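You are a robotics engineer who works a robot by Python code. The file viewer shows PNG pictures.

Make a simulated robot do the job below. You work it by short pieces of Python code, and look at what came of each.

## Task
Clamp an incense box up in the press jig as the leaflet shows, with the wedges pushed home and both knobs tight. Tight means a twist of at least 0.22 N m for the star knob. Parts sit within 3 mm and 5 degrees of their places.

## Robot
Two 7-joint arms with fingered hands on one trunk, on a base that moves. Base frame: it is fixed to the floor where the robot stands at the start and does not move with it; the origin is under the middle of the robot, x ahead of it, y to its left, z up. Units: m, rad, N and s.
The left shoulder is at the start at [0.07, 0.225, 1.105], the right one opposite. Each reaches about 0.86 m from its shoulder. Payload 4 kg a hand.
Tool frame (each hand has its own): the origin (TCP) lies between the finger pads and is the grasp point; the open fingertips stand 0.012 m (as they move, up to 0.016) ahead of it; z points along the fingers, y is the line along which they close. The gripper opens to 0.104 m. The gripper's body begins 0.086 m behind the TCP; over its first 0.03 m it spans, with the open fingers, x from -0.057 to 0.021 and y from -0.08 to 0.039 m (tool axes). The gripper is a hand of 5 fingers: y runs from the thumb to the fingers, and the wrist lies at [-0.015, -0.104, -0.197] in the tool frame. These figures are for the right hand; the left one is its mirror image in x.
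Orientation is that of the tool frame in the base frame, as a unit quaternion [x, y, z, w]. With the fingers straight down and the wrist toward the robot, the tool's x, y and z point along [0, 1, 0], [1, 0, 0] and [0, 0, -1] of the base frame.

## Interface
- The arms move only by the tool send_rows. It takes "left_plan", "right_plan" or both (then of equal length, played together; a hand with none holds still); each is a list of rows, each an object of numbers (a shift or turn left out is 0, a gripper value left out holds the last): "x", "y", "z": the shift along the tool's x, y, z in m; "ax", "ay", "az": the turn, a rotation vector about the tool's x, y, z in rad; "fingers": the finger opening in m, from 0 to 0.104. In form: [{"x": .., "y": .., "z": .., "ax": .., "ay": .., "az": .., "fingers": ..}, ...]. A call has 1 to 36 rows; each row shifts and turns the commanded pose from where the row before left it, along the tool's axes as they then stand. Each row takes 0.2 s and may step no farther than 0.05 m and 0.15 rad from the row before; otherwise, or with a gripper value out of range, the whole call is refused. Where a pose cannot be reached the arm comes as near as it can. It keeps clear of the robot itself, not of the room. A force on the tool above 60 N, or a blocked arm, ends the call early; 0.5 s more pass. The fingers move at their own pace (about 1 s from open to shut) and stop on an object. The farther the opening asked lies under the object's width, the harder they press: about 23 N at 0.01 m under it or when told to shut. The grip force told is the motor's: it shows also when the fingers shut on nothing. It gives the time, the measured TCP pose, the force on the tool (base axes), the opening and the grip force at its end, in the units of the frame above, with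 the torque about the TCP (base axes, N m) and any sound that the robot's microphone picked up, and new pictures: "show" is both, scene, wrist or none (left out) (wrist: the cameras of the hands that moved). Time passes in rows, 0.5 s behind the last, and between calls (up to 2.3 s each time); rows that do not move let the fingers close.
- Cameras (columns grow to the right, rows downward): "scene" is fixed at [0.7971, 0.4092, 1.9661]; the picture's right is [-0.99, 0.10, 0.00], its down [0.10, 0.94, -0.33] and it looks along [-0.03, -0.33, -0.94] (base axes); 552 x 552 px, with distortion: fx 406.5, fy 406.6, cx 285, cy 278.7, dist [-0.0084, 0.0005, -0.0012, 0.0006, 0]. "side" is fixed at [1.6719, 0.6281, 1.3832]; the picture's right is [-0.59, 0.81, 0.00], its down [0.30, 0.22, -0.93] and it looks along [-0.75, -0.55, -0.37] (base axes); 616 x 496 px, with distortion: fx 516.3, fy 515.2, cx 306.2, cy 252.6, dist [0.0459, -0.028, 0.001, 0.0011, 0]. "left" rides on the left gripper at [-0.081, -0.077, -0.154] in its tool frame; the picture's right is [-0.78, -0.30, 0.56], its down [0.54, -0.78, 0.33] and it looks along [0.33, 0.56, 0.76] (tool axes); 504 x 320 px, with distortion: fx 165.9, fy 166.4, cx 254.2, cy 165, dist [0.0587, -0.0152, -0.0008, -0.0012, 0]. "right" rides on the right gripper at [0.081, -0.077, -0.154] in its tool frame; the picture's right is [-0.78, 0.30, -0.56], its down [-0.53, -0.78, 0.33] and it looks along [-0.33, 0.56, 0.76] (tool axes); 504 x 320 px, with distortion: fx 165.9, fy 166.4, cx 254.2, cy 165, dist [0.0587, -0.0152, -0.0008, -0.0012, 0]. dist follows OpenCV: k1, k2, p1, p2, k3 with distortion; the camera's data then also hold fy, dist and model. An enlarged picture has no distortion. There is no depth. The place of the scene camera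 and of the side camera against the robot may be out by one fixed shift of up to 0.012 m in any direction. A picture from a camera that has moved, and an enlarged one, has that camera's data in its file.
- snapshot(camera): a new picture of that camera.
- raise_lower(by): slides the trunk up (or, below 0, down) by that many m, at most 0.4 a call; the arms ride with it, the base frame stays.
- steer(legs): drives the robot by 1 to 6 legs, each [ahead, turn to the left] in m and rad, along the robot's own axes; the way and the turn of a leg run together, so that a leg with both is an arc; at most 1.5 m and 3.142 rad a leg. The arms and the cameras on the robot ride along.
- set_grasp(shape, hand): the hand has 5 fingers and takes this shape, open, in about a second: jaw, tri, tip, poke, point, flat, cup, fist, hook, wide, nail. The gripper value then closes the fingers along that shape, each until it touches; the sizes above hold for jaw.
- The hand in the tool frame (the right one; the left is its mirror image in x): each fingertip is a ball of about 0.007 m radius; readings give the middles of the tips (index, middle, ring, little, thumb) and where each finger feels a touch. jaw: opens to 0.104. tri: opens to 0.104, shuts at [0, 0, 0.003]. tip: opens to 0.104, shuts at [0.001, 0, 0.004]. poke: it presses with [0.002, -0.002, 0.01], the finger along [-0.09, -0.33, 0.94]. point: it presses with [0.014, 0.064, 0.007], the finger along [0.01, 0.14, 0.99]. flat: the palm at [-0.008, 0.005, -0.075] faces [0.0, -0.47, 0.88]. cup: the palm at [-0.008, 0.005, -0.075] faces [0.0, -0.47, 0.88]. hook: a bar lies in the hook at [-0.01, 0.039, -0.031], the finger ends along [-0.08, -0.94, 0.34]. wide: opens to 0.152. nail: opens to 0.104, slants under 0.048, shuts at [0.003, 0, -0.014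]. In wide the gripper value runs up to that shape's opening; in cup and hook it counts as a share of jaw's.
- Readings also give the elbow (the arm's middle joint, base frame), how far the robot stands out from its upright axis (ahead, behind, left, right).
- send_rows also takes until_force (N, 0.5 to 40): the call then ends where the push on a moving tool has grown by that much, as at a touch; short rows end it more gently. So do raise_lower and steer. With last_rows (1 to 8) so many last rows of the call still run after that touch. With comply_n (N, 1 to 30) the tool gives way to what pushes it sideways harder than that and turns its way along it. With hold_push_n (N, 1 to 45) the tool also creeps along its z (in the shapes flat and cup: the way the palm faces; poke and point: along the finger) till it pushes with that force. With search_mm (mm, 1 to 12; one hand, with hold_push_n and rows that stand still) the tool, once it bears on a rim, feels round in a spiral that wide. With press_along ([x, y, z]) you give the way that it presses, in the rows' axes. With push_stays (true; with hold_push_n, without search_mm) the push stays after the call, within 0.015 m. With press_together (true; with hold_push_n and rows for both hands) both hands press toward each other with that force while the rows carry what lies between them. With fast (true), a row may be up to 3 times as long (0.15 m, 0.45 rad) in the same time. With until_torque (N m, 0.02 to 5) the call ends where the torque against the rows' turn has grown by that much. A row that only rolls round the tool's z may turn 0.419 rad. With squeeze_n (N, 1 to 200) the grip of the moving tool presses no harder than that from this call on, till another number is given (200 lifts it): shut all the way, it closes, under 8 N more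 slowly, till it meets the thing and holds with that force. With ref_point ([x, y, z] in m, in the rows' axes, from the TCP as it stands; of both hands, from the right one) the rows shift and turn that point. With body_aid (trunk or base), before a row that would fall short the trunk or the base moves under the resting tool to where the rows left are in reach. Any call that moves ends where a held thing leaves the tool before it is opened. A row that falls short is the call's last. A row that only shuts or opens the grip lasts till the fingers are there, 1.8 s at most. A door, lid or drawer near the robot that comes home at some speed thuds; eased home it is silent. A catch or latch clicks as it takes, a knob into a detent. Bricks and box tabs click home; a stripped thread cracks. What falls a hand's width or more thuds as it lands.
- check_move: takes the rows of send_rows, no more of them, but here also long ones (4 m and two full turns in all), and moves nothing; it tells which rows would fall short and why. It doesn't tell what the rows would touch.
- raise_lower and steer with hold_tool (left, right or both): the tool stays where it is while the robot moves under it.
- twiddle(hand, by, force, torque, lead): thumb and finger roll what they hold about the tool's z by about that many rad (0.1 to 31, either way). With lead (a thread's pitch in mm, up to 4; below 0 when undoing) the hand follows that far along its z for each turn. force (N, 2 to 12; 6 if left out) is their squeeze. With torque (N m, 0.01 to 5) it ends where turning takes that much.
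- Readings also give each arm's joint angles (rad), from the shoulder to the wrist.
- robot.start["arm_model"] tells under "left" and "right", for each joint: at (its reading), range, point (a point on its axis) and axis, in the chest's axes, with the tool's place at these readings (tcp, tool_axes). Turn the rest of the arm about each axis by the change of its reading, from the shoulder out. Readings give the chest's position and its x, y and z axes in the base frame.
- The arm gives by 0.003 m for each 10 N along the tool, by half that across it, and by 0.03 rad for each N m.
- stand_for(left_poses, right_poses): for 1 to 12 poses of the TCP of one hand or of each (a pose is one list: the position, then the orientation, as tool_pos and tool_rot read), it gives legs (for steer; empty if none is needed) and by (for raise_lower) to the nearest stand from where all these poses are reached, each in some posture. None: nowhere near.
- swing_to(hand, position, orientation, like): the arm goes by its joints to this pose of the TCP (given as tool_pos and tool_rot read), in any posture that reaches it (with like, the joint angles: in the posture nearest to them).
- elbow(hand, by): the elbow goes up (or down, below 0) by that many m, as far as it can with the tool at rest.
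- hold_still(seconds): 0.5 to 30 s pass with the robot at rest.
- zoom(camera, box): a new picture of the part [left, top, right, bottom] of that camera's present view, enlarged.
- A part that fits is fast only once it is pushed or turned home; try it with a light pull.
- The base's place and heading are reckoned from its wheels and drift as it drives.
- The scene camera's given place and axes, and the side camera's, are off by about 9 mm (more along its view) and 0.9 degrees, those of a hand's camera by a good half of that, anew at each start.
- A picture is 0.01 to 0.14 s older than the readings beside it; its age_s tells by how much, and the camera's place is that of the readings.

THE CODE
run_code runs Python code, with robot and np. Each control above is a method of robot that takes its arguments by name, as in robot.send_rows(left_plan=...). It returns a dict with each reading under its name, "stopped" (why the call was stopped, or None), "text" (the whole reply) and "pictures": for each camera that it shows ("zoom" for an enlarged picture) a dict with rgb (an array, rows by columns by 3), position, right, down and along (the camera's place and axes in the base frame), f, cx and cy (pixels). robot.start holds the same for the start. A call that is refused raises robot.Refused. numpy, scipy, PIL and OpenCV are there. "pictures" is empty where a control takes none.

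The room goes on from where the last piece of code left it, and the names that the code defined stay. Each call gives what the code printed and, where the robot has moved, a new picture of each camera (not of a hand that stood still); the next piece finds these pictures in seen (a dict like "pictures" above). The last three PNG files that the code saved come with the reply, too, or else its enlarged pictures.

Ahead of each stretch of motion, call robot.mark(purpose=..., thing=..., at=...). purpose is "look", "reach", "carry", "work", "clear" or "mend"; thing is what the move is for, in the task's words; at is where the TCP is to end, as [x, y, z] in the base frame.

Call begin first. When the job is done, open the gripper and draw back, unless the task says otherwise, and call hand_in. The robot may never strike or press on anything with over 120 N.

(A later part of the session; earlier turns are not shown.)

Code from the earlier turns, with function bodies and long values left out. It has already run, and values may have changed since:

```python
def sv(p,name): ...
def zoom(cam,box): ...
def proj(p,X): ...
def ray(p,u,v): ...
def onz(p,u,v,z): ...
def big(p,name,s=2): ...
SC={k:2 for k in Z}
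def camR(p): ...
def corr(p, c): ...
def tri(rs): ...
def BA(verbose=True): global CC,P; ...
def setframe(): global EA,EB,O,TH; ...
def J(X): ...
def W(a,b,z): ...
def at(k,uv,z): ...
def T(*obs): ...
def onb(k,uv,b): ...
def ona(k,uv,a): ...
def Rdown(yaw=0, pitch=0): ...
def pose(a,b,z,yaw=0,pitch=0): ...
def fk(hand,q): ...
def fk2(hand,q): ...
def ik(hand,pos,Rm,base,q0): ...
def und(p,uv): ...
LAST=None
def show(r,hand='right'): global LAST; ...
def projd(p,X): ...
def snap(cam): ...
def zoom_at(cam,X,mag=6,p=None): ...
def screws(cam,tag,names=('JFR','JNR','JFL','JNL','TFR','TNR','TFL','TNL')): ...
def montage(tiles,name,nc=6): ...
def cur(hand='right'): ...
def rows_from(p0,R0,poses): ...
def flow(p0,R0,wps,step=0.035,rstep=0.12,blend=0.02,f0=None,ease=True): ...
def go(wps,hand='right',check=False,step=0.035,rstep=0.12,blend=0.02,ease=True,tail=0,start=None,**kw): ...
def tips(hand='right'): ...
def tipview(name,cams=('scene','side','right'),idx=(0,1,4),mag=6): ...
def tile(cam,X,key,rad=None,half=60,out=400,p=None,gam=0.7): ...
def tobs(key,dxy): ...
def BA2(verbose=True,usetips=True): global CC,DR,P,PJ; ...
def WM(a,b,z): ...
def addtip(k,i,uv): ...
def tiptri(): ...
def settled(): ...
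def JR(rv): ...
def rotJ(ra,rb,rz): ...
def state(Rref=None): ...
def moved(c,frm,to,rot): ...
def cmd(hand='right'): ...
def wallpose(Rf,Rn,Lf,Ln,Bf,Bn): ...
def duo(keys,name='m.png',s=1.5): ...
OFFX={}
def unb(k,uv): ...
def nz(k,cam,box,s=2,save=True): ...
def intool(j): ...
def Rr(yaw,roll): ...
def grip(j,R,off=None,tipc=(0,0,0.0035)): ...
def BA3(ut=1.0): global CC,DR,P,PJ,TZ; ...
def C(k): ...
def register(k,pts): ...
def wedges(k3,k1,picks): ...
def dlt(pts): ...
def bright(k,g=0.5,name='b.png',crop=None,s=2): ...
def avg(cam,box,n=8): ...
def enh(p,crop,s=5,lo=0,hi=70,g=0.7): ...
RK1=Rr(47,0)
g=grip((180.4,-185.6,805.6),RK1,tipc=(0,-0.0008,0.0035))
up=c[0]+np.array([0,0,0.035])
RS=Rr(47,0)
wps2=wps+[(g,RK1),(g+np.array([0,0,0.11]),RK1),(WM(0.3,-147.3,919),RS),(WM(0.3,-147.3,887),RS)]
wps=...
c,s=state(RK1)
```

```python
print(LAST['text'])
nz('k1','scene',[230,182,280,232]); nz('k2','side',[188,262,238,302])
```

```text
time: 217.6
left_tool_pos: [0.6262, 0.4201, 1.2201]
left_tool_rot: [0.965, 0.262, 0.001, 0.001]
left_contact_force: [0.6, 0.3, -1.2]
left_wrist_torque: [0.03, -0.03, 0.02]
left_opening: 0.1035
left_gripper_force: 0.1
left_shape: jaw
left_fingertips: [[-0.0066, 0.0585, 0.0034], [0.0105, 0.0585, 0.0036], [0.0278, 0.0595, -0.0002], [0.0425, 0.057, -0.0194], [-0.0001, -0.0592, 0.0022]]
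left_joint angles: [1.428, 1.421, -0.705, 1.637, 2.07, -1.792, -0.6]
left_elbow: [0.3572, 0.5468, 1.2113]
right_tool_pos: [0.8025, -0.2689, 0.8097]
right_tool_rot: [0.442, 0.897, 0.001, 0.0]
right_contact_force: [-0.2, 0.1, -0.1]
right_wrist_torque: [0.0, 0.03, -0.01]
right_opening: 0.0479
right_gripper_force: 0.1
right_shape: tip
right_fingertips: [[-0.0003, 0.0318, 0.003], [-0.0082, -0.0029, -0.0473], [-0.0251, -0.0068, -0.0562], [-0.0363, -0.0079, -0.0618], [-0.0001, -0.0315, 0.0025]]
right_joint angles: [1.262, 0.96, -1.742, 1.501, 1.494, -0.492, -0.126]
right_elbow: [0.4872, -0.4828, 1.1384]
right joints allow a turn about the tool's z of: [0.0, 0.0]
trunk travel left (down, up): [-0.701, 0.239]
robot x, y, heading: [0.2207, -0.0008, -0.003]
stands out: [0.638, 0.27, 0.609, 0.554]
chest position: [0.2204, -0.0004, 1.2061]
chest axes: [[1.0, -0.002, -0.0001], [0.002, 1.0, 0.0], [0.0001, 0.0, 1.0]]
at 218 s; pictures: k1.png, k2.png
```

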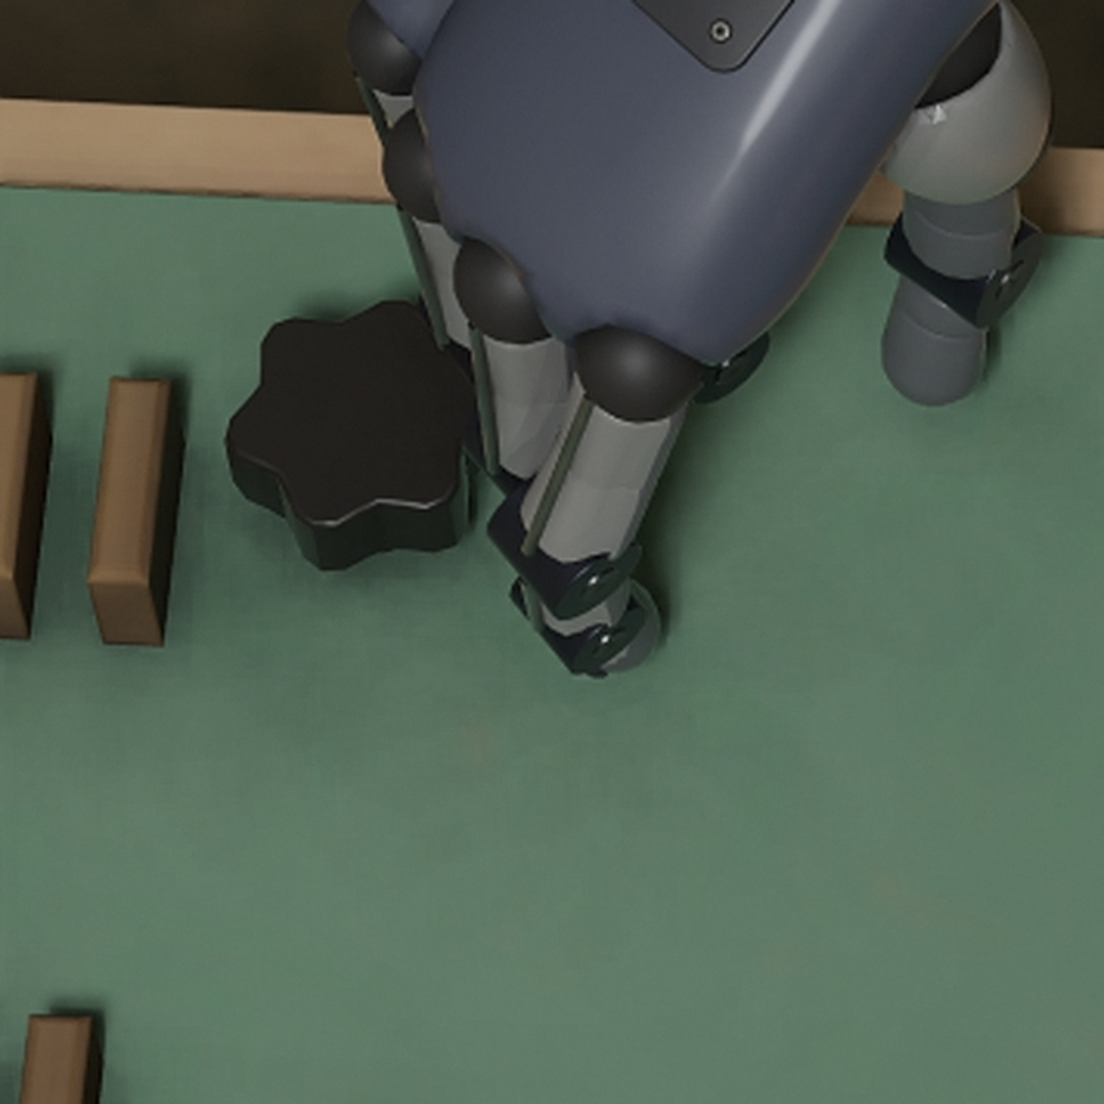

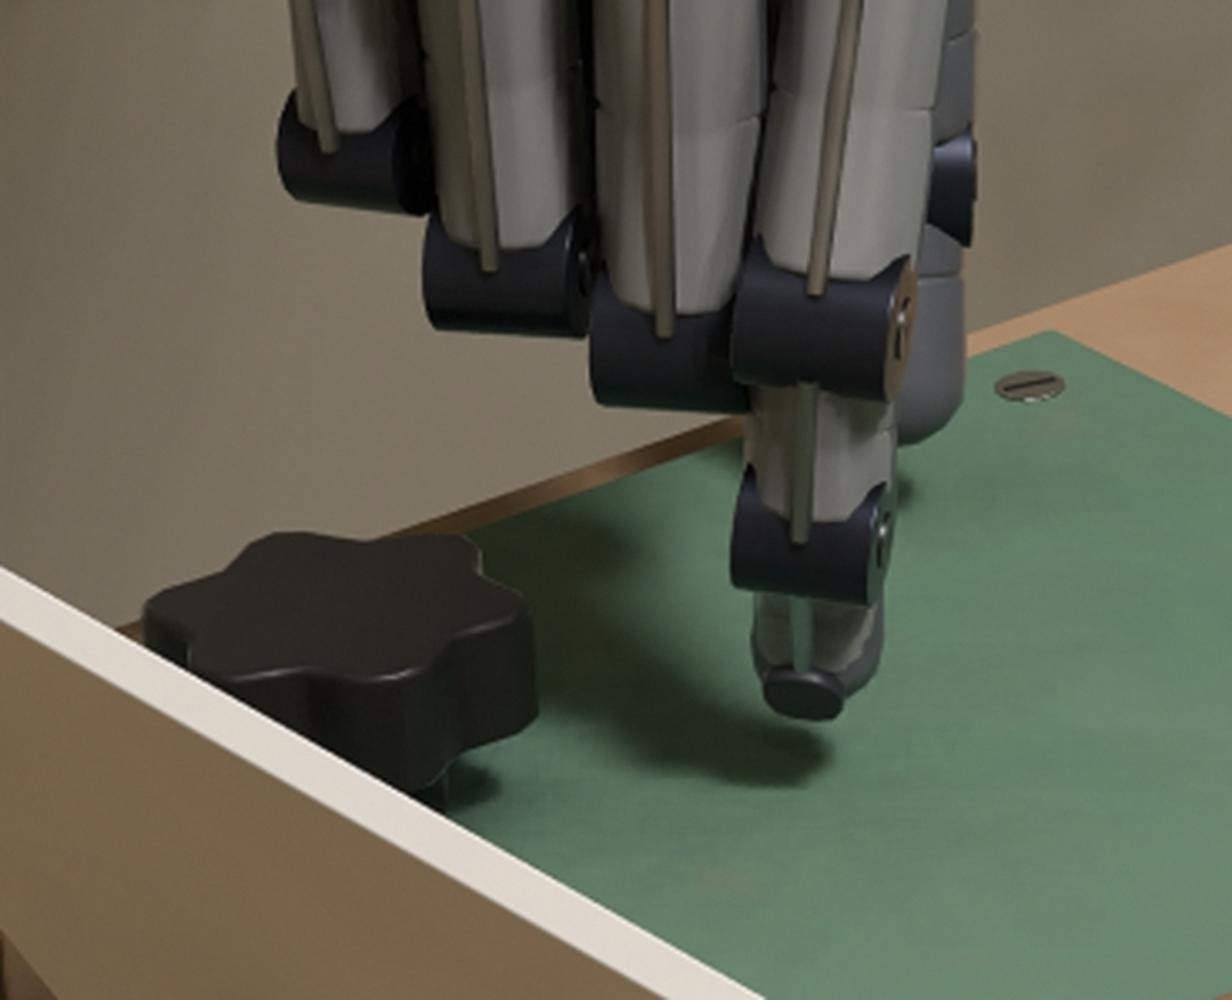

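```python
nz('k1','scene',[228,190,258,220],save=False); nz('k2','side',[184,276,218,303],save=False)
duo(['k1','k2'],s=1.5)
for j in robot.start['arm_model']['right']['joints'] if 'joints' in robot.start['arm_model']['right'] else []: print(j['range'])
print(robot.start['arm_model']['right'].keys() if isinstance(robot.start['arm_model']['right'],dict) else '')
```

```text
{'k1': 0, 'k2': 828}
dict_keys(['at', 'range', 'point', 'axis', 'slides', 'tcp', 'tool_axes'])
at 218 s; pictures: m.png
```

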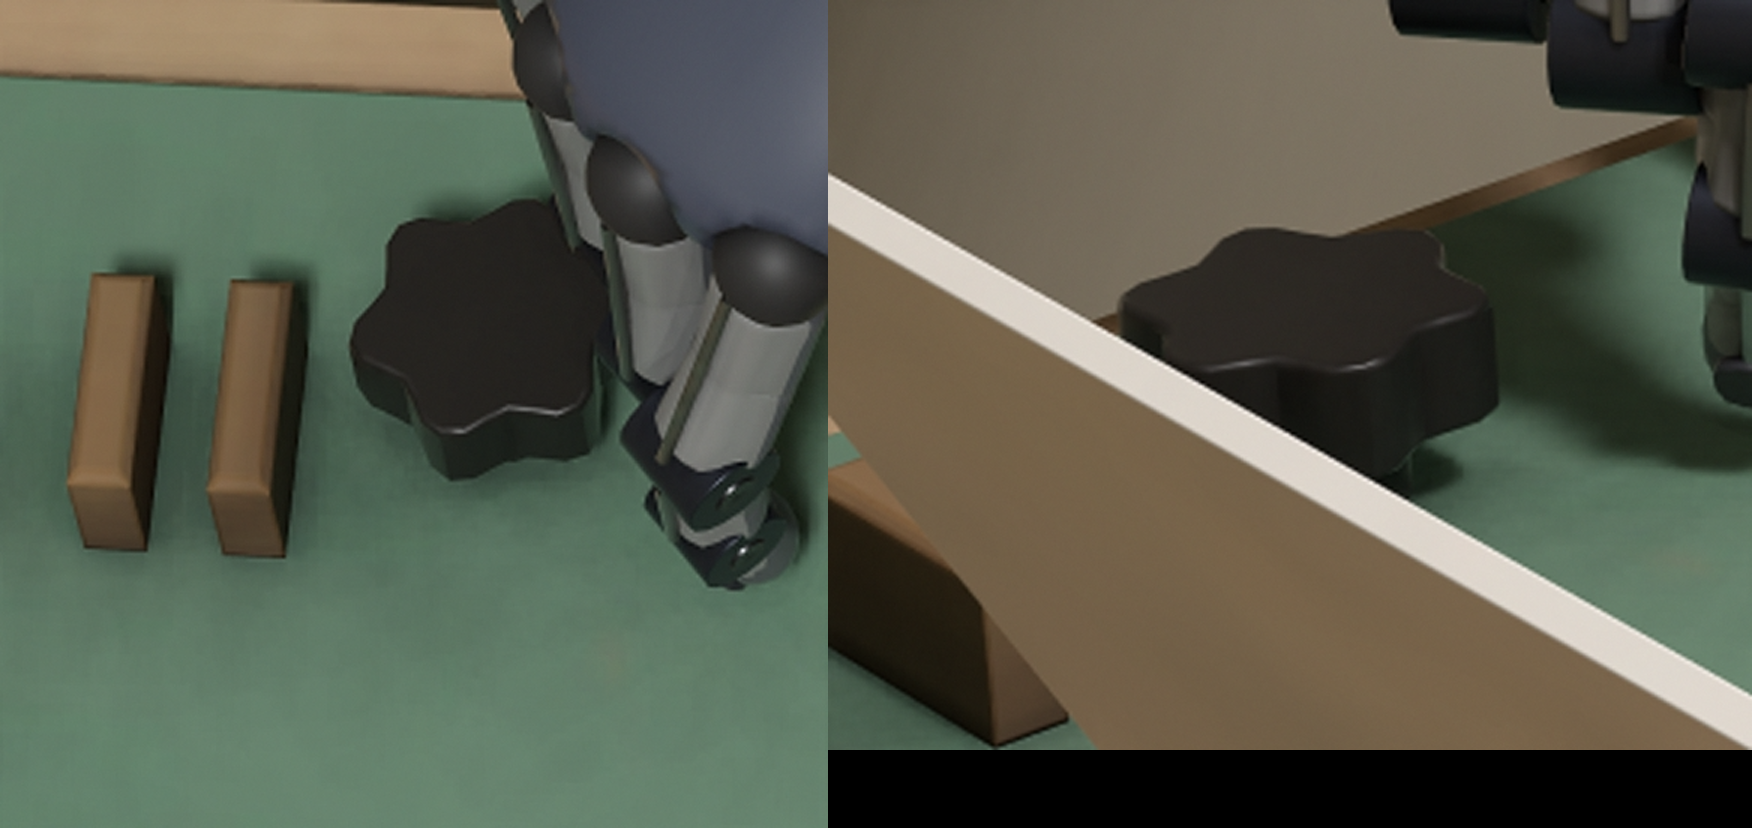

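```python
print(robot.start['arm_model']['right']['range'])
lob=[(351,346),(449,432),(573,408),(400,226),(535,199)]
pts=np.array([at('k1',uv,0.8115)[:2] for uv in lob]); print(pts)
from scipy.optimize import least_squares as lsq
def res(x):
    out=[]
    for p,k in zip(pts,(0,1,2,5,4)):
        th=np.radians(x[2]+60*k); out+=list(x[:2]+x[3]*np.array([np.cos(th),np.sin(th)])-p)
    return out
o=lsq(res,[245,-187,15,19.7]); print(o.x,np.round(o.fun,1))
print(T(('k1',(484,316)),('k2',(1308,297))))
print('peg base',at('k1',(286,557),0.7878),at('k1',(222,554),0.7878))
for z in (0.806,0.810,0.814,0.818): print(z,at('k1',(273,491),z),at('k1',(292,283),z))
```

```text
[[-1.15192, 2.96706], [-0.40143, 2.56563], [-2.56563, 2.56563], [0.03491, 2.51327], [-2.86234, 2.86234], [-2.00713, 2.00713], [-3.00197, 3.00197]]
[[ 260.4156 -184.4497]
 [ 245.3664 -171.5091]
 [ 228.3023 -176.2265]
 [ 255.3077 -204.0375]
 [ 236.5917 -209.3876]]
[ 241.4468 -190.1843   15.8162   19.4873] [-0.2 -0.4  0.9  0.2 -0.8 -0.4  0.1  0.3  0.1  0.3]
(array([ 241.7, -189.5,  812.2]), array([0.4, 0.4]))
peg base [ 270.4407 -163.4788  787.8   ] [ 279.611  -163.4781  787.8   ]
0.806 [ 270.1223 -163.9279  806.    ] [ 270.675  -197.2762  806.    ]
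0.81 [ 269.4175 -161.7218  810.    ] [ 269.9683 -194.9544  810.    ]
0.814 [ 268.7128 -159.5156  814.    ] [ 269.2616 -192.6326  814.    ]
0.818 [ 268.008  -157.3095  818.    ] [ 268.5549 -190.3108  818.    ]
at 218 s; pictures: none, as the robot has not moved
```

```python
RK1=Rr(45.8,0)
g=grip((241.5,-190.0,805.9),RK1,tipc=(0,0.0002,0.0035)); print(J(g))
c=cmd()
hov=g+np.array([0,0,0.020])
wps=[(c[0]+np.array([0,0,0.034]),c[1],0.042),(g+np.array([0,0,0.036]),RK1,0.042),(hov,RK1,0.042)]
chk=go(wps+[(g,RK1)],start=c,check=True); print(chk)
if 'every row is in reach' in str(chk):
    robot.mark(purpose='mend',thing='second star knob',at=[float(x) for x in g])
    r=go(wps,start=c,blend=0.014)
    c,s=state(RK1)
    print(r['right_fingertips'], tips())
    nz('k1','scene',[226,182,266,222],save=False); nz('k2','side',[182,268,222,303],save=False); duo(['k1','k2'],s=1.5)
    nz('kr','right',[205,160,285,235])
```

```text
[ 0.2414 -0.1901  0.8094]
every row is in reach
right fingertips at the last pose, as now bent (base frame): [[0.887, -0.266, 0.806], [0.863, -0.294, 0.858], [0.87, -0.309, 0.866], [0.876, -0.319, 0.872], [0.835, -0.304, 0.807]]
t 219.2 stop None J [ 243.1 -189.9  832.8] F [-0.3, 0.0, 0.0] Tq [-0.03, -0.02, 0.0] open 0.0426 grip 0.0
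{"right joints allow a turn about the tool's z of": [0.0, -0.873]}
cmd [ 241.8 -190.4  829.8] [-0.0009 -0.      0.0003]
now [ 241.3 -189.8  831.8] [ 0.0046 -0.0024  0.0011]
[[0.0001, 0.0279, 0.0038], [-0.0078, -0.0039, -0.0471], [-0.0251, -0.0068, -0.0562], [-0.0363, -0.0079, -0.0618], [0.0005, -0.0287, 0.0021]] [[ 0.8847 -0.2682  0.829 ]
 [ 0.8637 -0.2935  0.8799]
 [ 0.8717 -0.3091  0.889 ]
 [ 0.8774 -0.3188  0.8946]
 [ 0.8389 -0.3014  0.8306]]
{'k1': 0, 'k2': 828}
at 219 s; pictures: scene, right, side, m.png, kr.png
```

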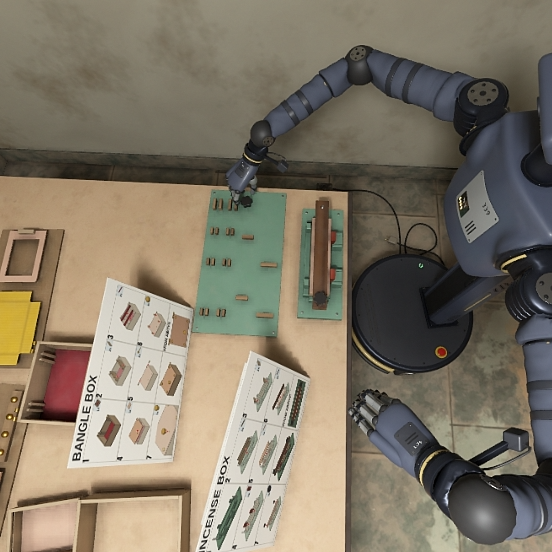

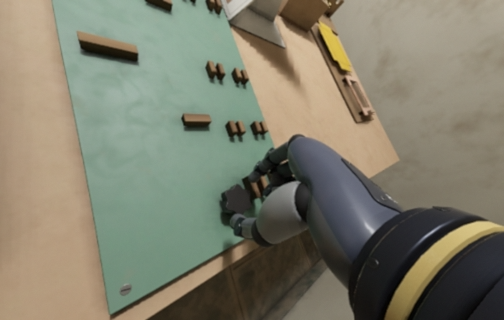

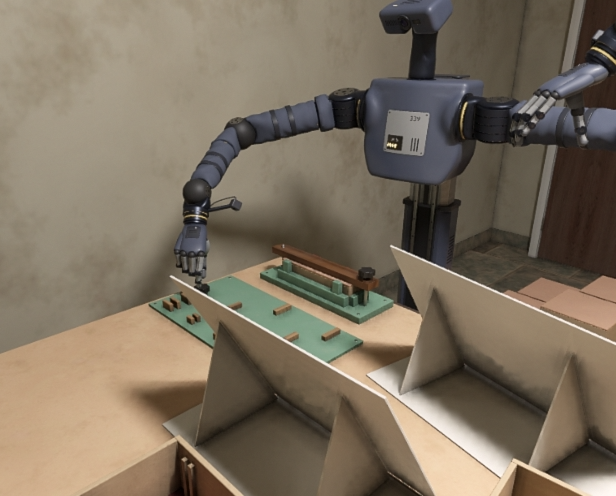

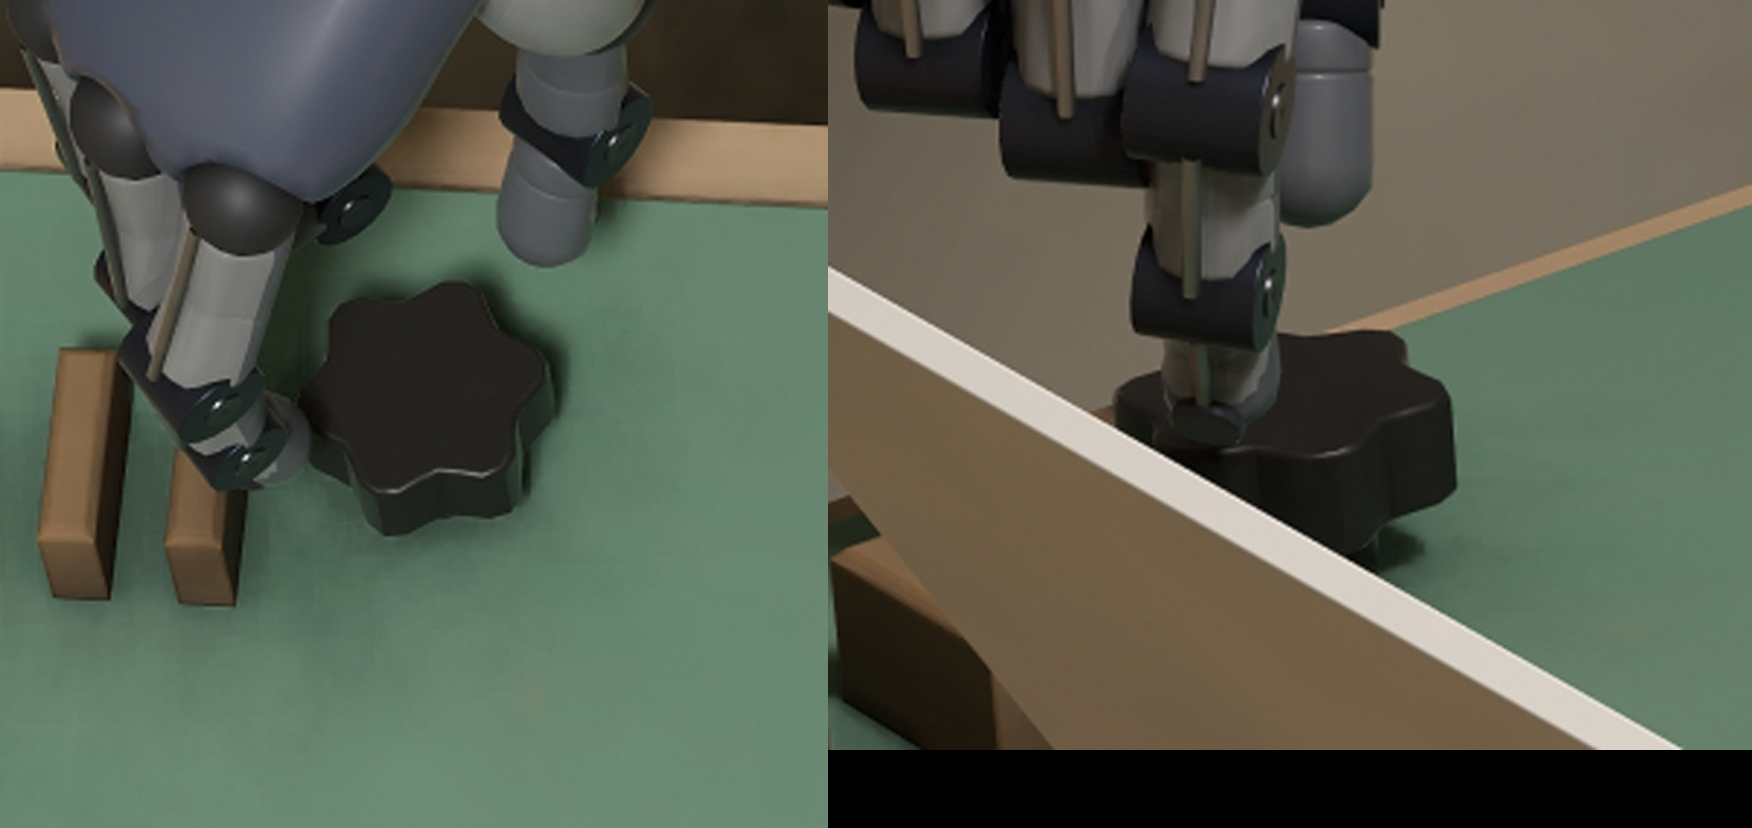

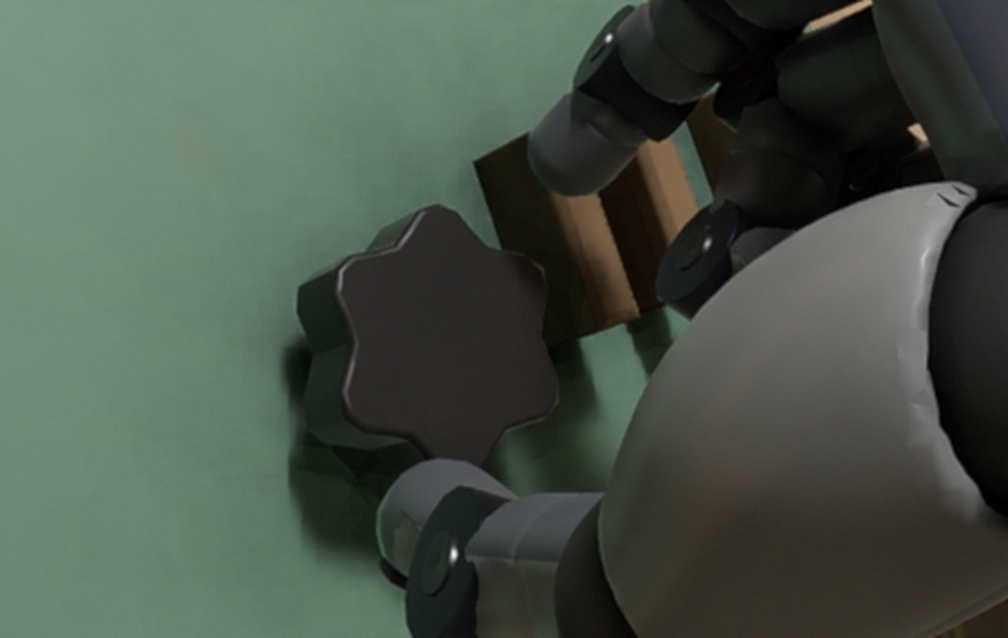

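```python
th=T(('k1',(546,220)),('k2',(1327,181))); ix=T(('k1',(266,440)),('k2',(1224,376)))
print(th,ix,(th[0]+ix[0])/2)
print([np.round(J(t)*1000,1) for t in tips()[[4,0]]])
print(T(('k1',(424,388)),('k2',(1282,395))))
```

```text
(array([ 221.4, -210.5,  826.7]), array([1.2, 1.2])) (array([ 261.5, -170.4,  827. ]), array([0.4, 0.4])) [ 241.45 -190.45  826.85]
[array([ 222.8, -210.2,  830.6]), array([ 262.4, -169.7,  829. ])]
(array([ 241. , -190.5,  810.7]), array([0.1, 0.1]))
at 219 s; pictures: none, as the robot has not moved
```

```python
c=cmd()
p0=np.array(J(c[0]))*1000
t=WM(p0[0]-0.6,p0[1]-0.2,p0[2]-20.6)
robot.mark(purpose='reach',thing='second star knob',at=[float(x) for x in t])
r=go([(t,c[1],0.039)],start=c,step=0.005,ease=False,until_force=4)
if r['stopped'] is None:
    r=robot.send_rows(right_plan=[{'fingers':0.015}],squeeze_n=10); show(r)
print(r['right_fingertips'])
c,s=state(RK1)
nz('k1','scene',[226,182,266,222],save=False); nz('k2','side',[182,268,222,303],save=False); duo(['k1','k2'],s=1.5)
nz('kr','right',[215,160,285,215])
```

```text
t 220.6 stop None J [ 241.2 -190.6  810.2] F [-0.4, 0.4, 0.3] Tq [-0.02, 0.0, 0.03] open 0.0407 grip 0.1
{"right joints allow a turn about the tool's z of": [0.0, -0.873]}
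t 221.7 stop None J [ 241.  -190.7  810.2] F [0.2, -0.1, 0.0] Tq [-0.01, 0.01, -0.02] open 0.0306 grip 10.0
{'left_mean force': [0.05, -0.07, 0.1], 'right_mean force': [-0.06, 0.1, 0.25], 'right_touch': [[-0.0002, 0.0172, 0.0042], None, None, None, [0.0004, -0.0171, 0.003]], "right joints allow a turn about the tool's z of": [0.0, -0.873]}
[[0.0004, 0.0231, 0.0047], [-0.0082, -0.0035, -0.0523], [-0.0253, -0.007, -0.0601], [-0.036, -0.0075, -0.0659], [0.0005, -0.0237, 0.0027]]
cmd [ 240.7 -190.   808.9] [0.     0.     0.0002]
now [ 240.3 -188.6  810.9] [ 0.0026 -0.0036  0.0016]
{'k1': 0, 'k2': 828}
at 222 s; pictures: scene, right, side, m.png, kr.png
```

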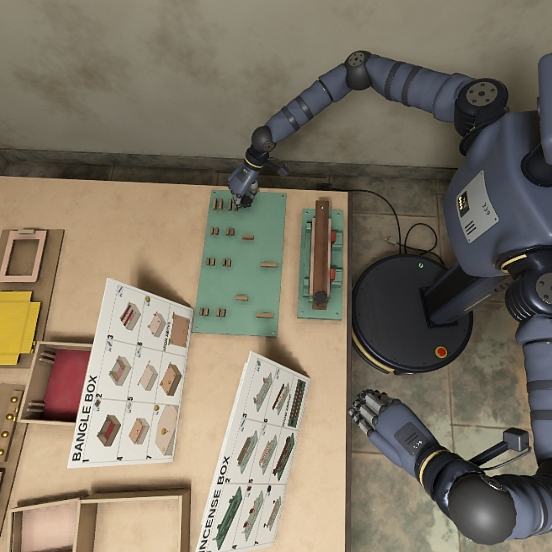

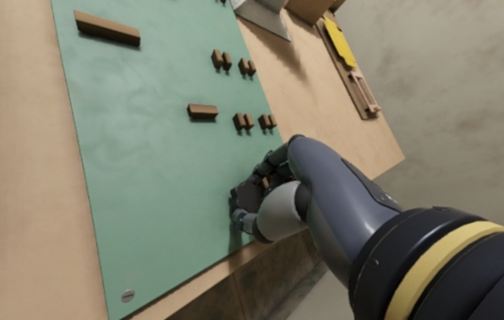

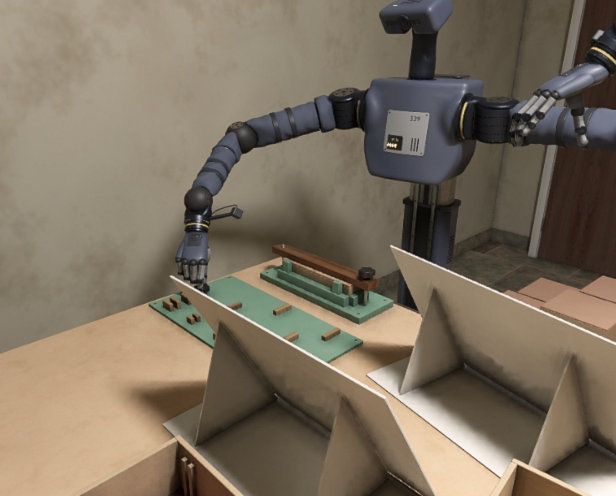

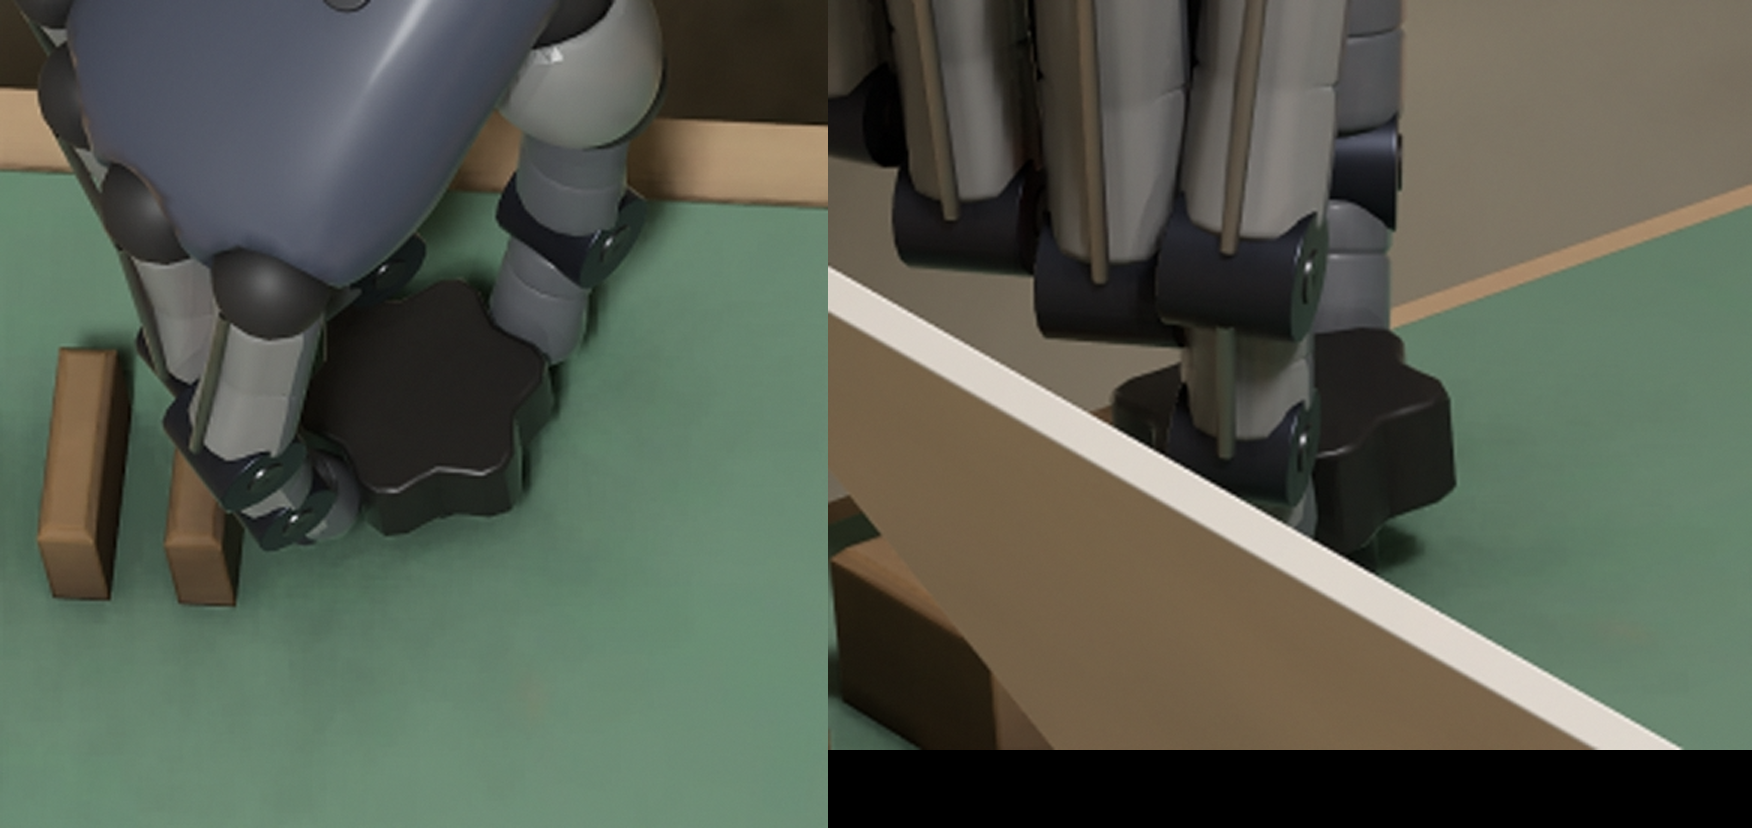

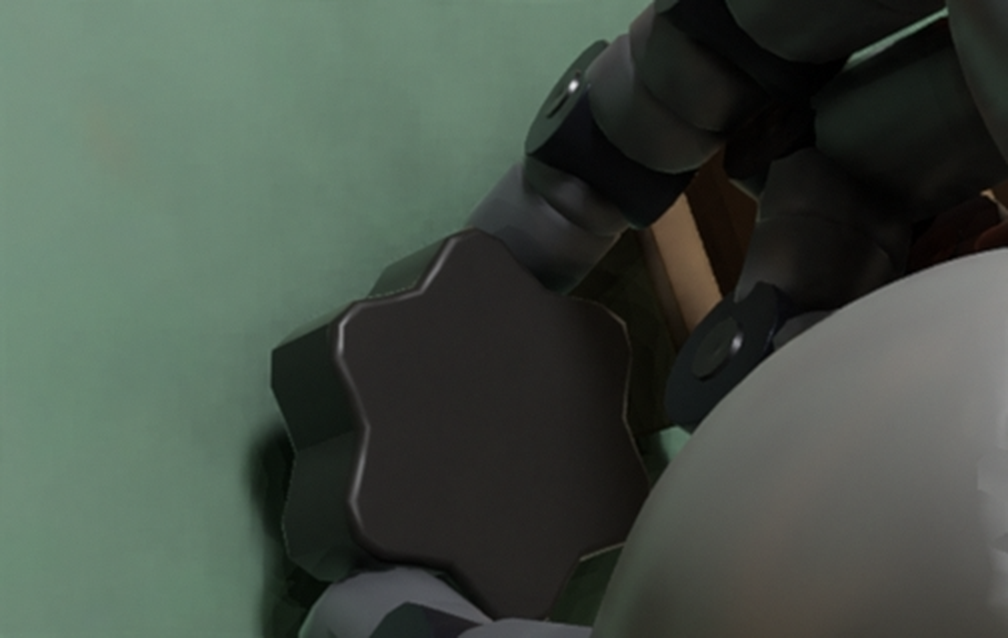

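```python
c=cmd()
RS=c[1]
t=WM(-0.5,-147.5,901.6)
wps=[(c[0]+np.array([0,0,0.04]),RS),(WM(130,-170,918),RS),(WM(-0.5,-147.5,922),RS),(t,RS)]
chk=go(wps,start=c,check=True); print(chk)
if 'every row is in reach' in str(chk):
    robot.mark(purpose='carry',thing='second star knob',at=[float(x) for x in t])
    r=go(wps,start=c)
    c,s=state(RK1)
    print(r['right_fingertips'])
    nz('k2','side',[262,224,302,258]); nz('k1','scene',[303,188,343,228]); nz('kr','right',[205,160,285,235])
```

```text
every row is in reach
right fingertips at the last pose, as now bent (base frame): [[0.648, -0.189, 0.898], [0.631, -0.211, 0.954], [0.639, -0.227, 0.962], [0.644, -0.236, 0.968], [0.611, -0.216, 0.899]]
t 224.6 stop None J [  -0.9 -147.3  900.8] F [1.2, -0.1, -0.7] Tq [0.0, -0.01, 0.01] open 0.0307 grip 9.9
{'right_touch': [[0.0017, 0.0182, 0.0037], None, None, None, [0.0009, -0.0181, 0.0039]], "right joints allow a turn about the tool's z of": [2.094, -3.665]}
cmd [  -0.5 -147.5  901.9] [0.     0.     0.0001]
now [  -2.3 -145.4  901. ] [ 0.0032 -0.0014  0.0005]
[[0.001, 0.0216, 0.0035], [-0.0086, -0.0015, -0.0583], [-0.0249, -0.0049, -0.0649], [-0.037, -0.0049, -0.0701], [0.0005, -0.0237, 0.0027]]
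at 225 s; pictures: scene, right, side, k2.png, k1.png, kr.png
```

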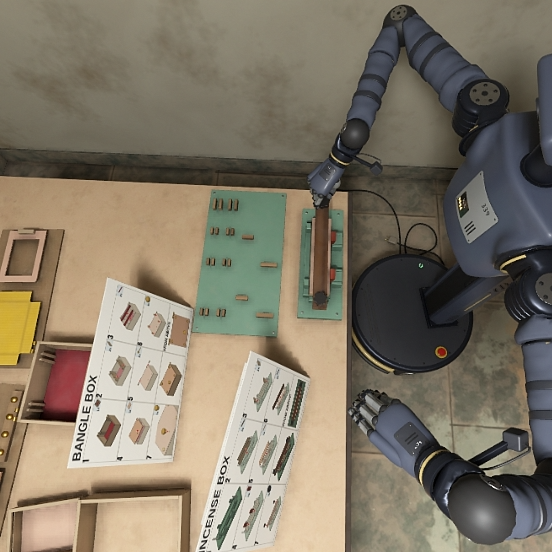

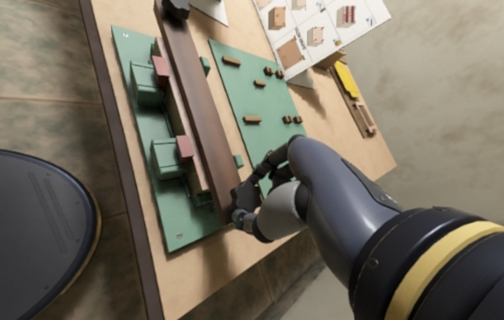

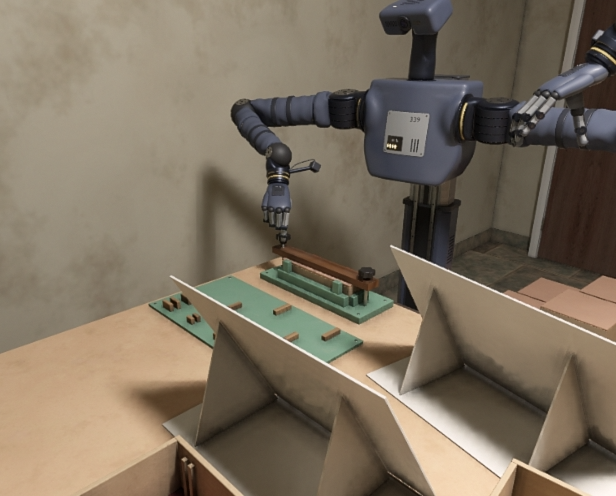

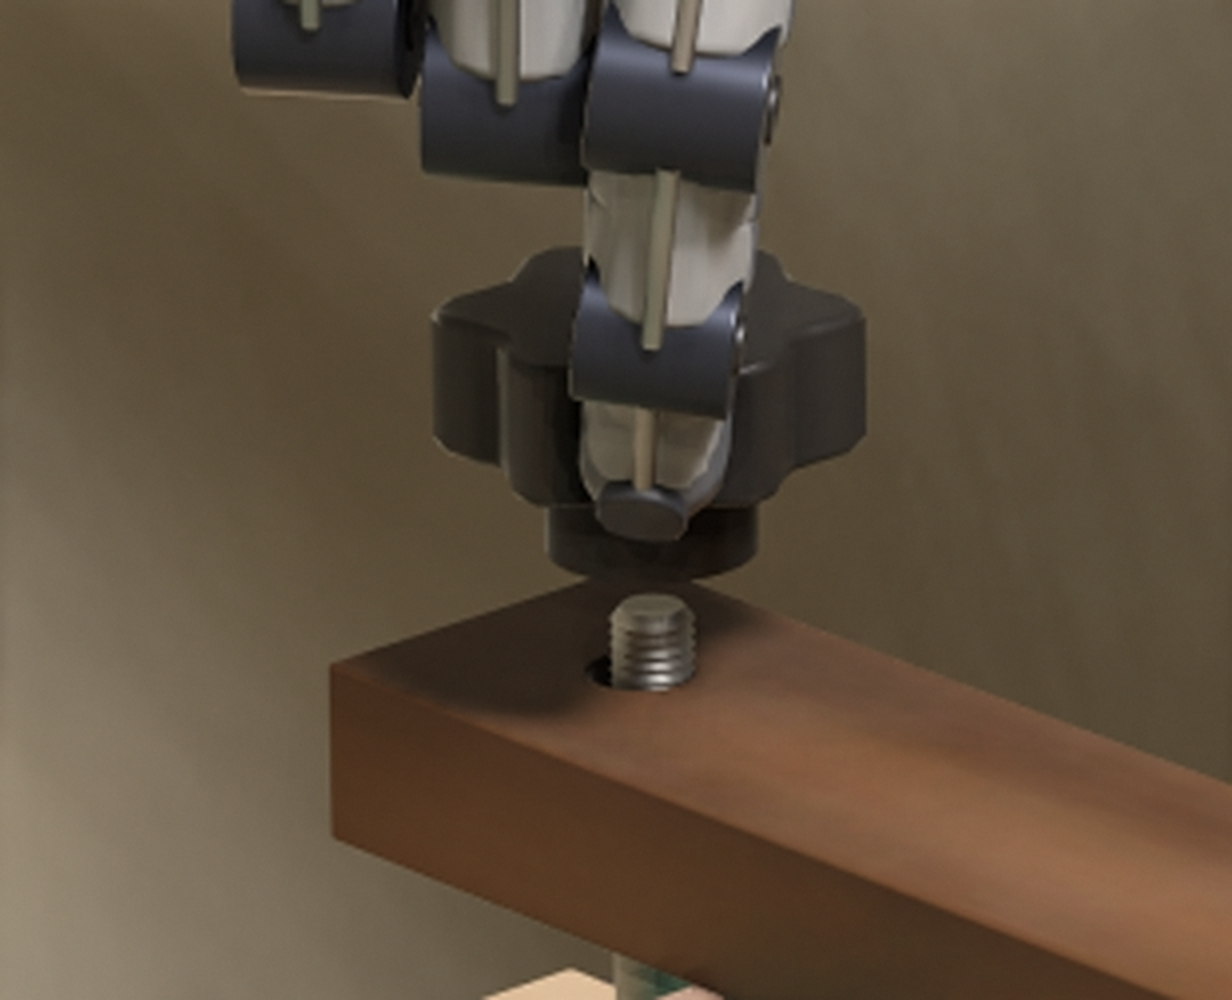

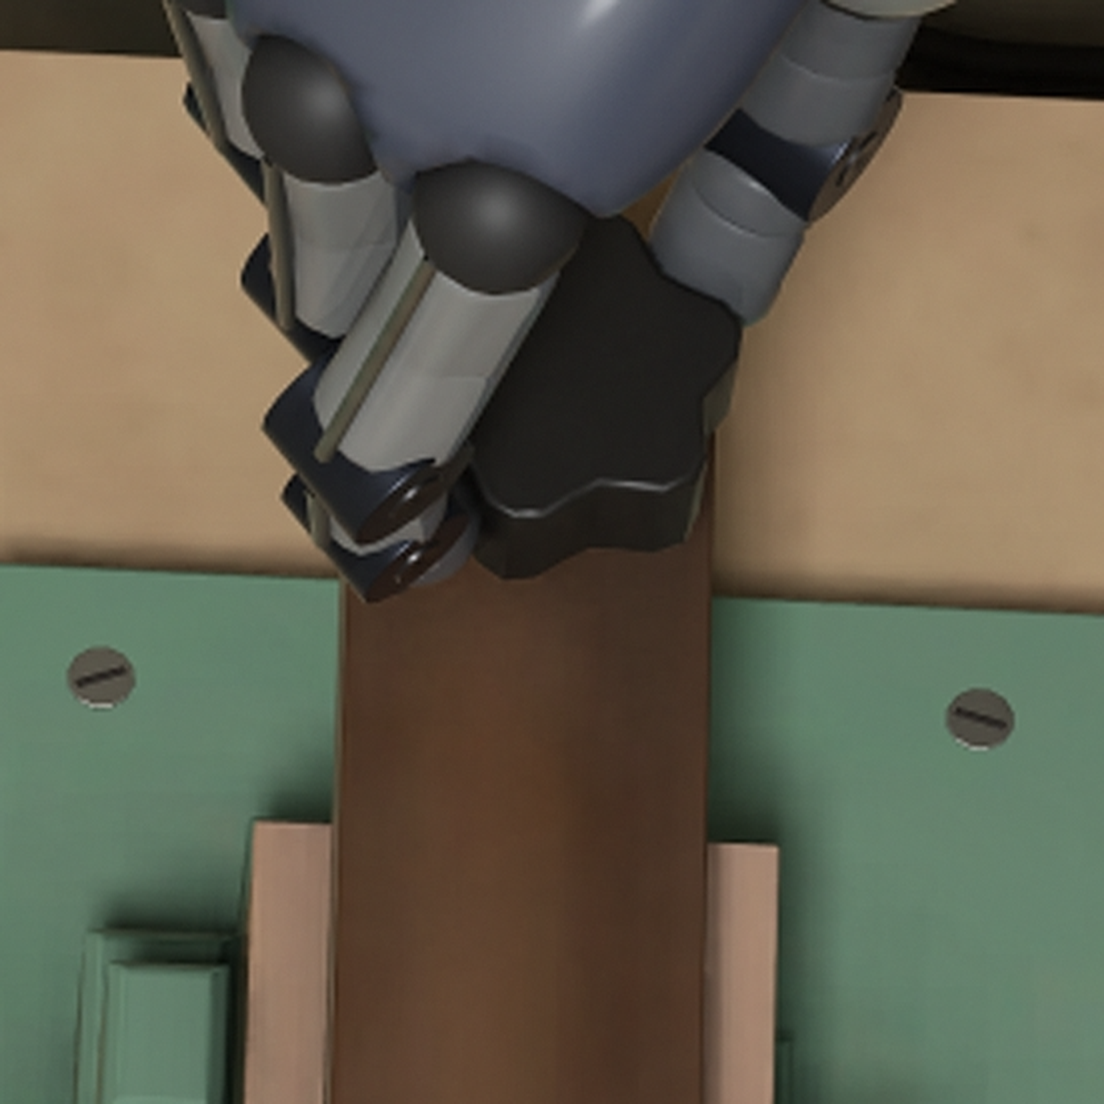

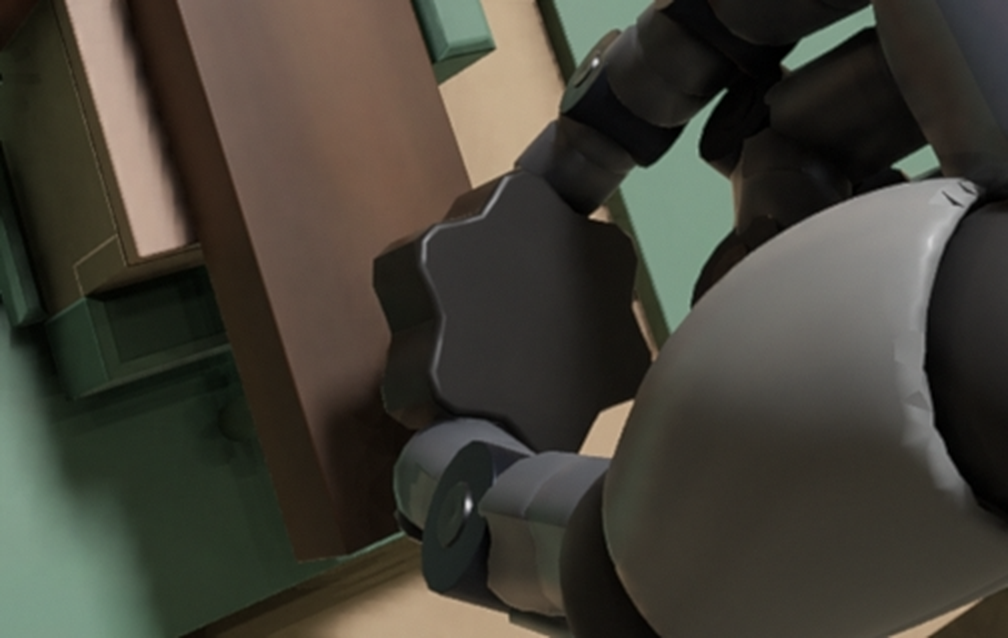

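```python
kc=T(('k1',(565,364)),('k2',(649,313))); print(kc)
z=kc[0][2]/1000
print([np.round(at('k1',uv,z),1) for uv in [(517,516),(690,480),(742,328),(615,212)]])
print('stud',at('k2',(652,605),0.8735))
```

```text
(array([  -0.3, -147.9,  902.9]), array([0.1, 0.1]))
[array([   4.2, -129.1,  902.9]), array([ -14.1, -134.4,  902.9]), array([ -19.2, -153.1,  902.9]), array([  -5.3, -166.6,  902.9])]
stud [  -0.894  -148.7576  873.5   ]
at 225 s; pictures: none, as the robot has not moved
```

```python
c=cmd()
robot.mark(purpose='carry',thing='second star knob',at=[float(x) for x in c[0]-np.array([0,0,0.008])])
rows=[{'z':0.002}]*3+[{'z':0.001}]*5
r=robot.send_rows(right_plan=rows,until_force=2.5); show(r)
c,s=state(RK1)
nz('k2','side',[262,224,302,258])
```

```text
t 226.7 stop stopped in row 8 (right hand): the force on the tool changed by as much as was asked; the commanded pose now lies on the row's line, as far along as the tool got J [  -0.5 -147.1  894.2] F [-0.1, -0.6, -0.5] Tq [0.0, -0.02, 0.01] open 0.0303 grip 9.8
{'right_touch': [[0.0003, 0.0176, 0.0035], None, None, None, [0.0007, -0.0184, 0.0027]], "right joints allow a turn about the tool's z of": [2.094, -3.665], 'stopped in row 8 (right hand)': "the force on the tool changed by as much as was asked; the commanded pose now lies on the row's line, as far along as the tool got"}
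cmd [  -0.5 -147.7  892.9] [ 0.  0. -0.]
now [  -2.8 -146.7  893.6] [ 0.0036 -0.0039  0.0009]
at 227 s; pictures: scene, right, side, k2.png
```

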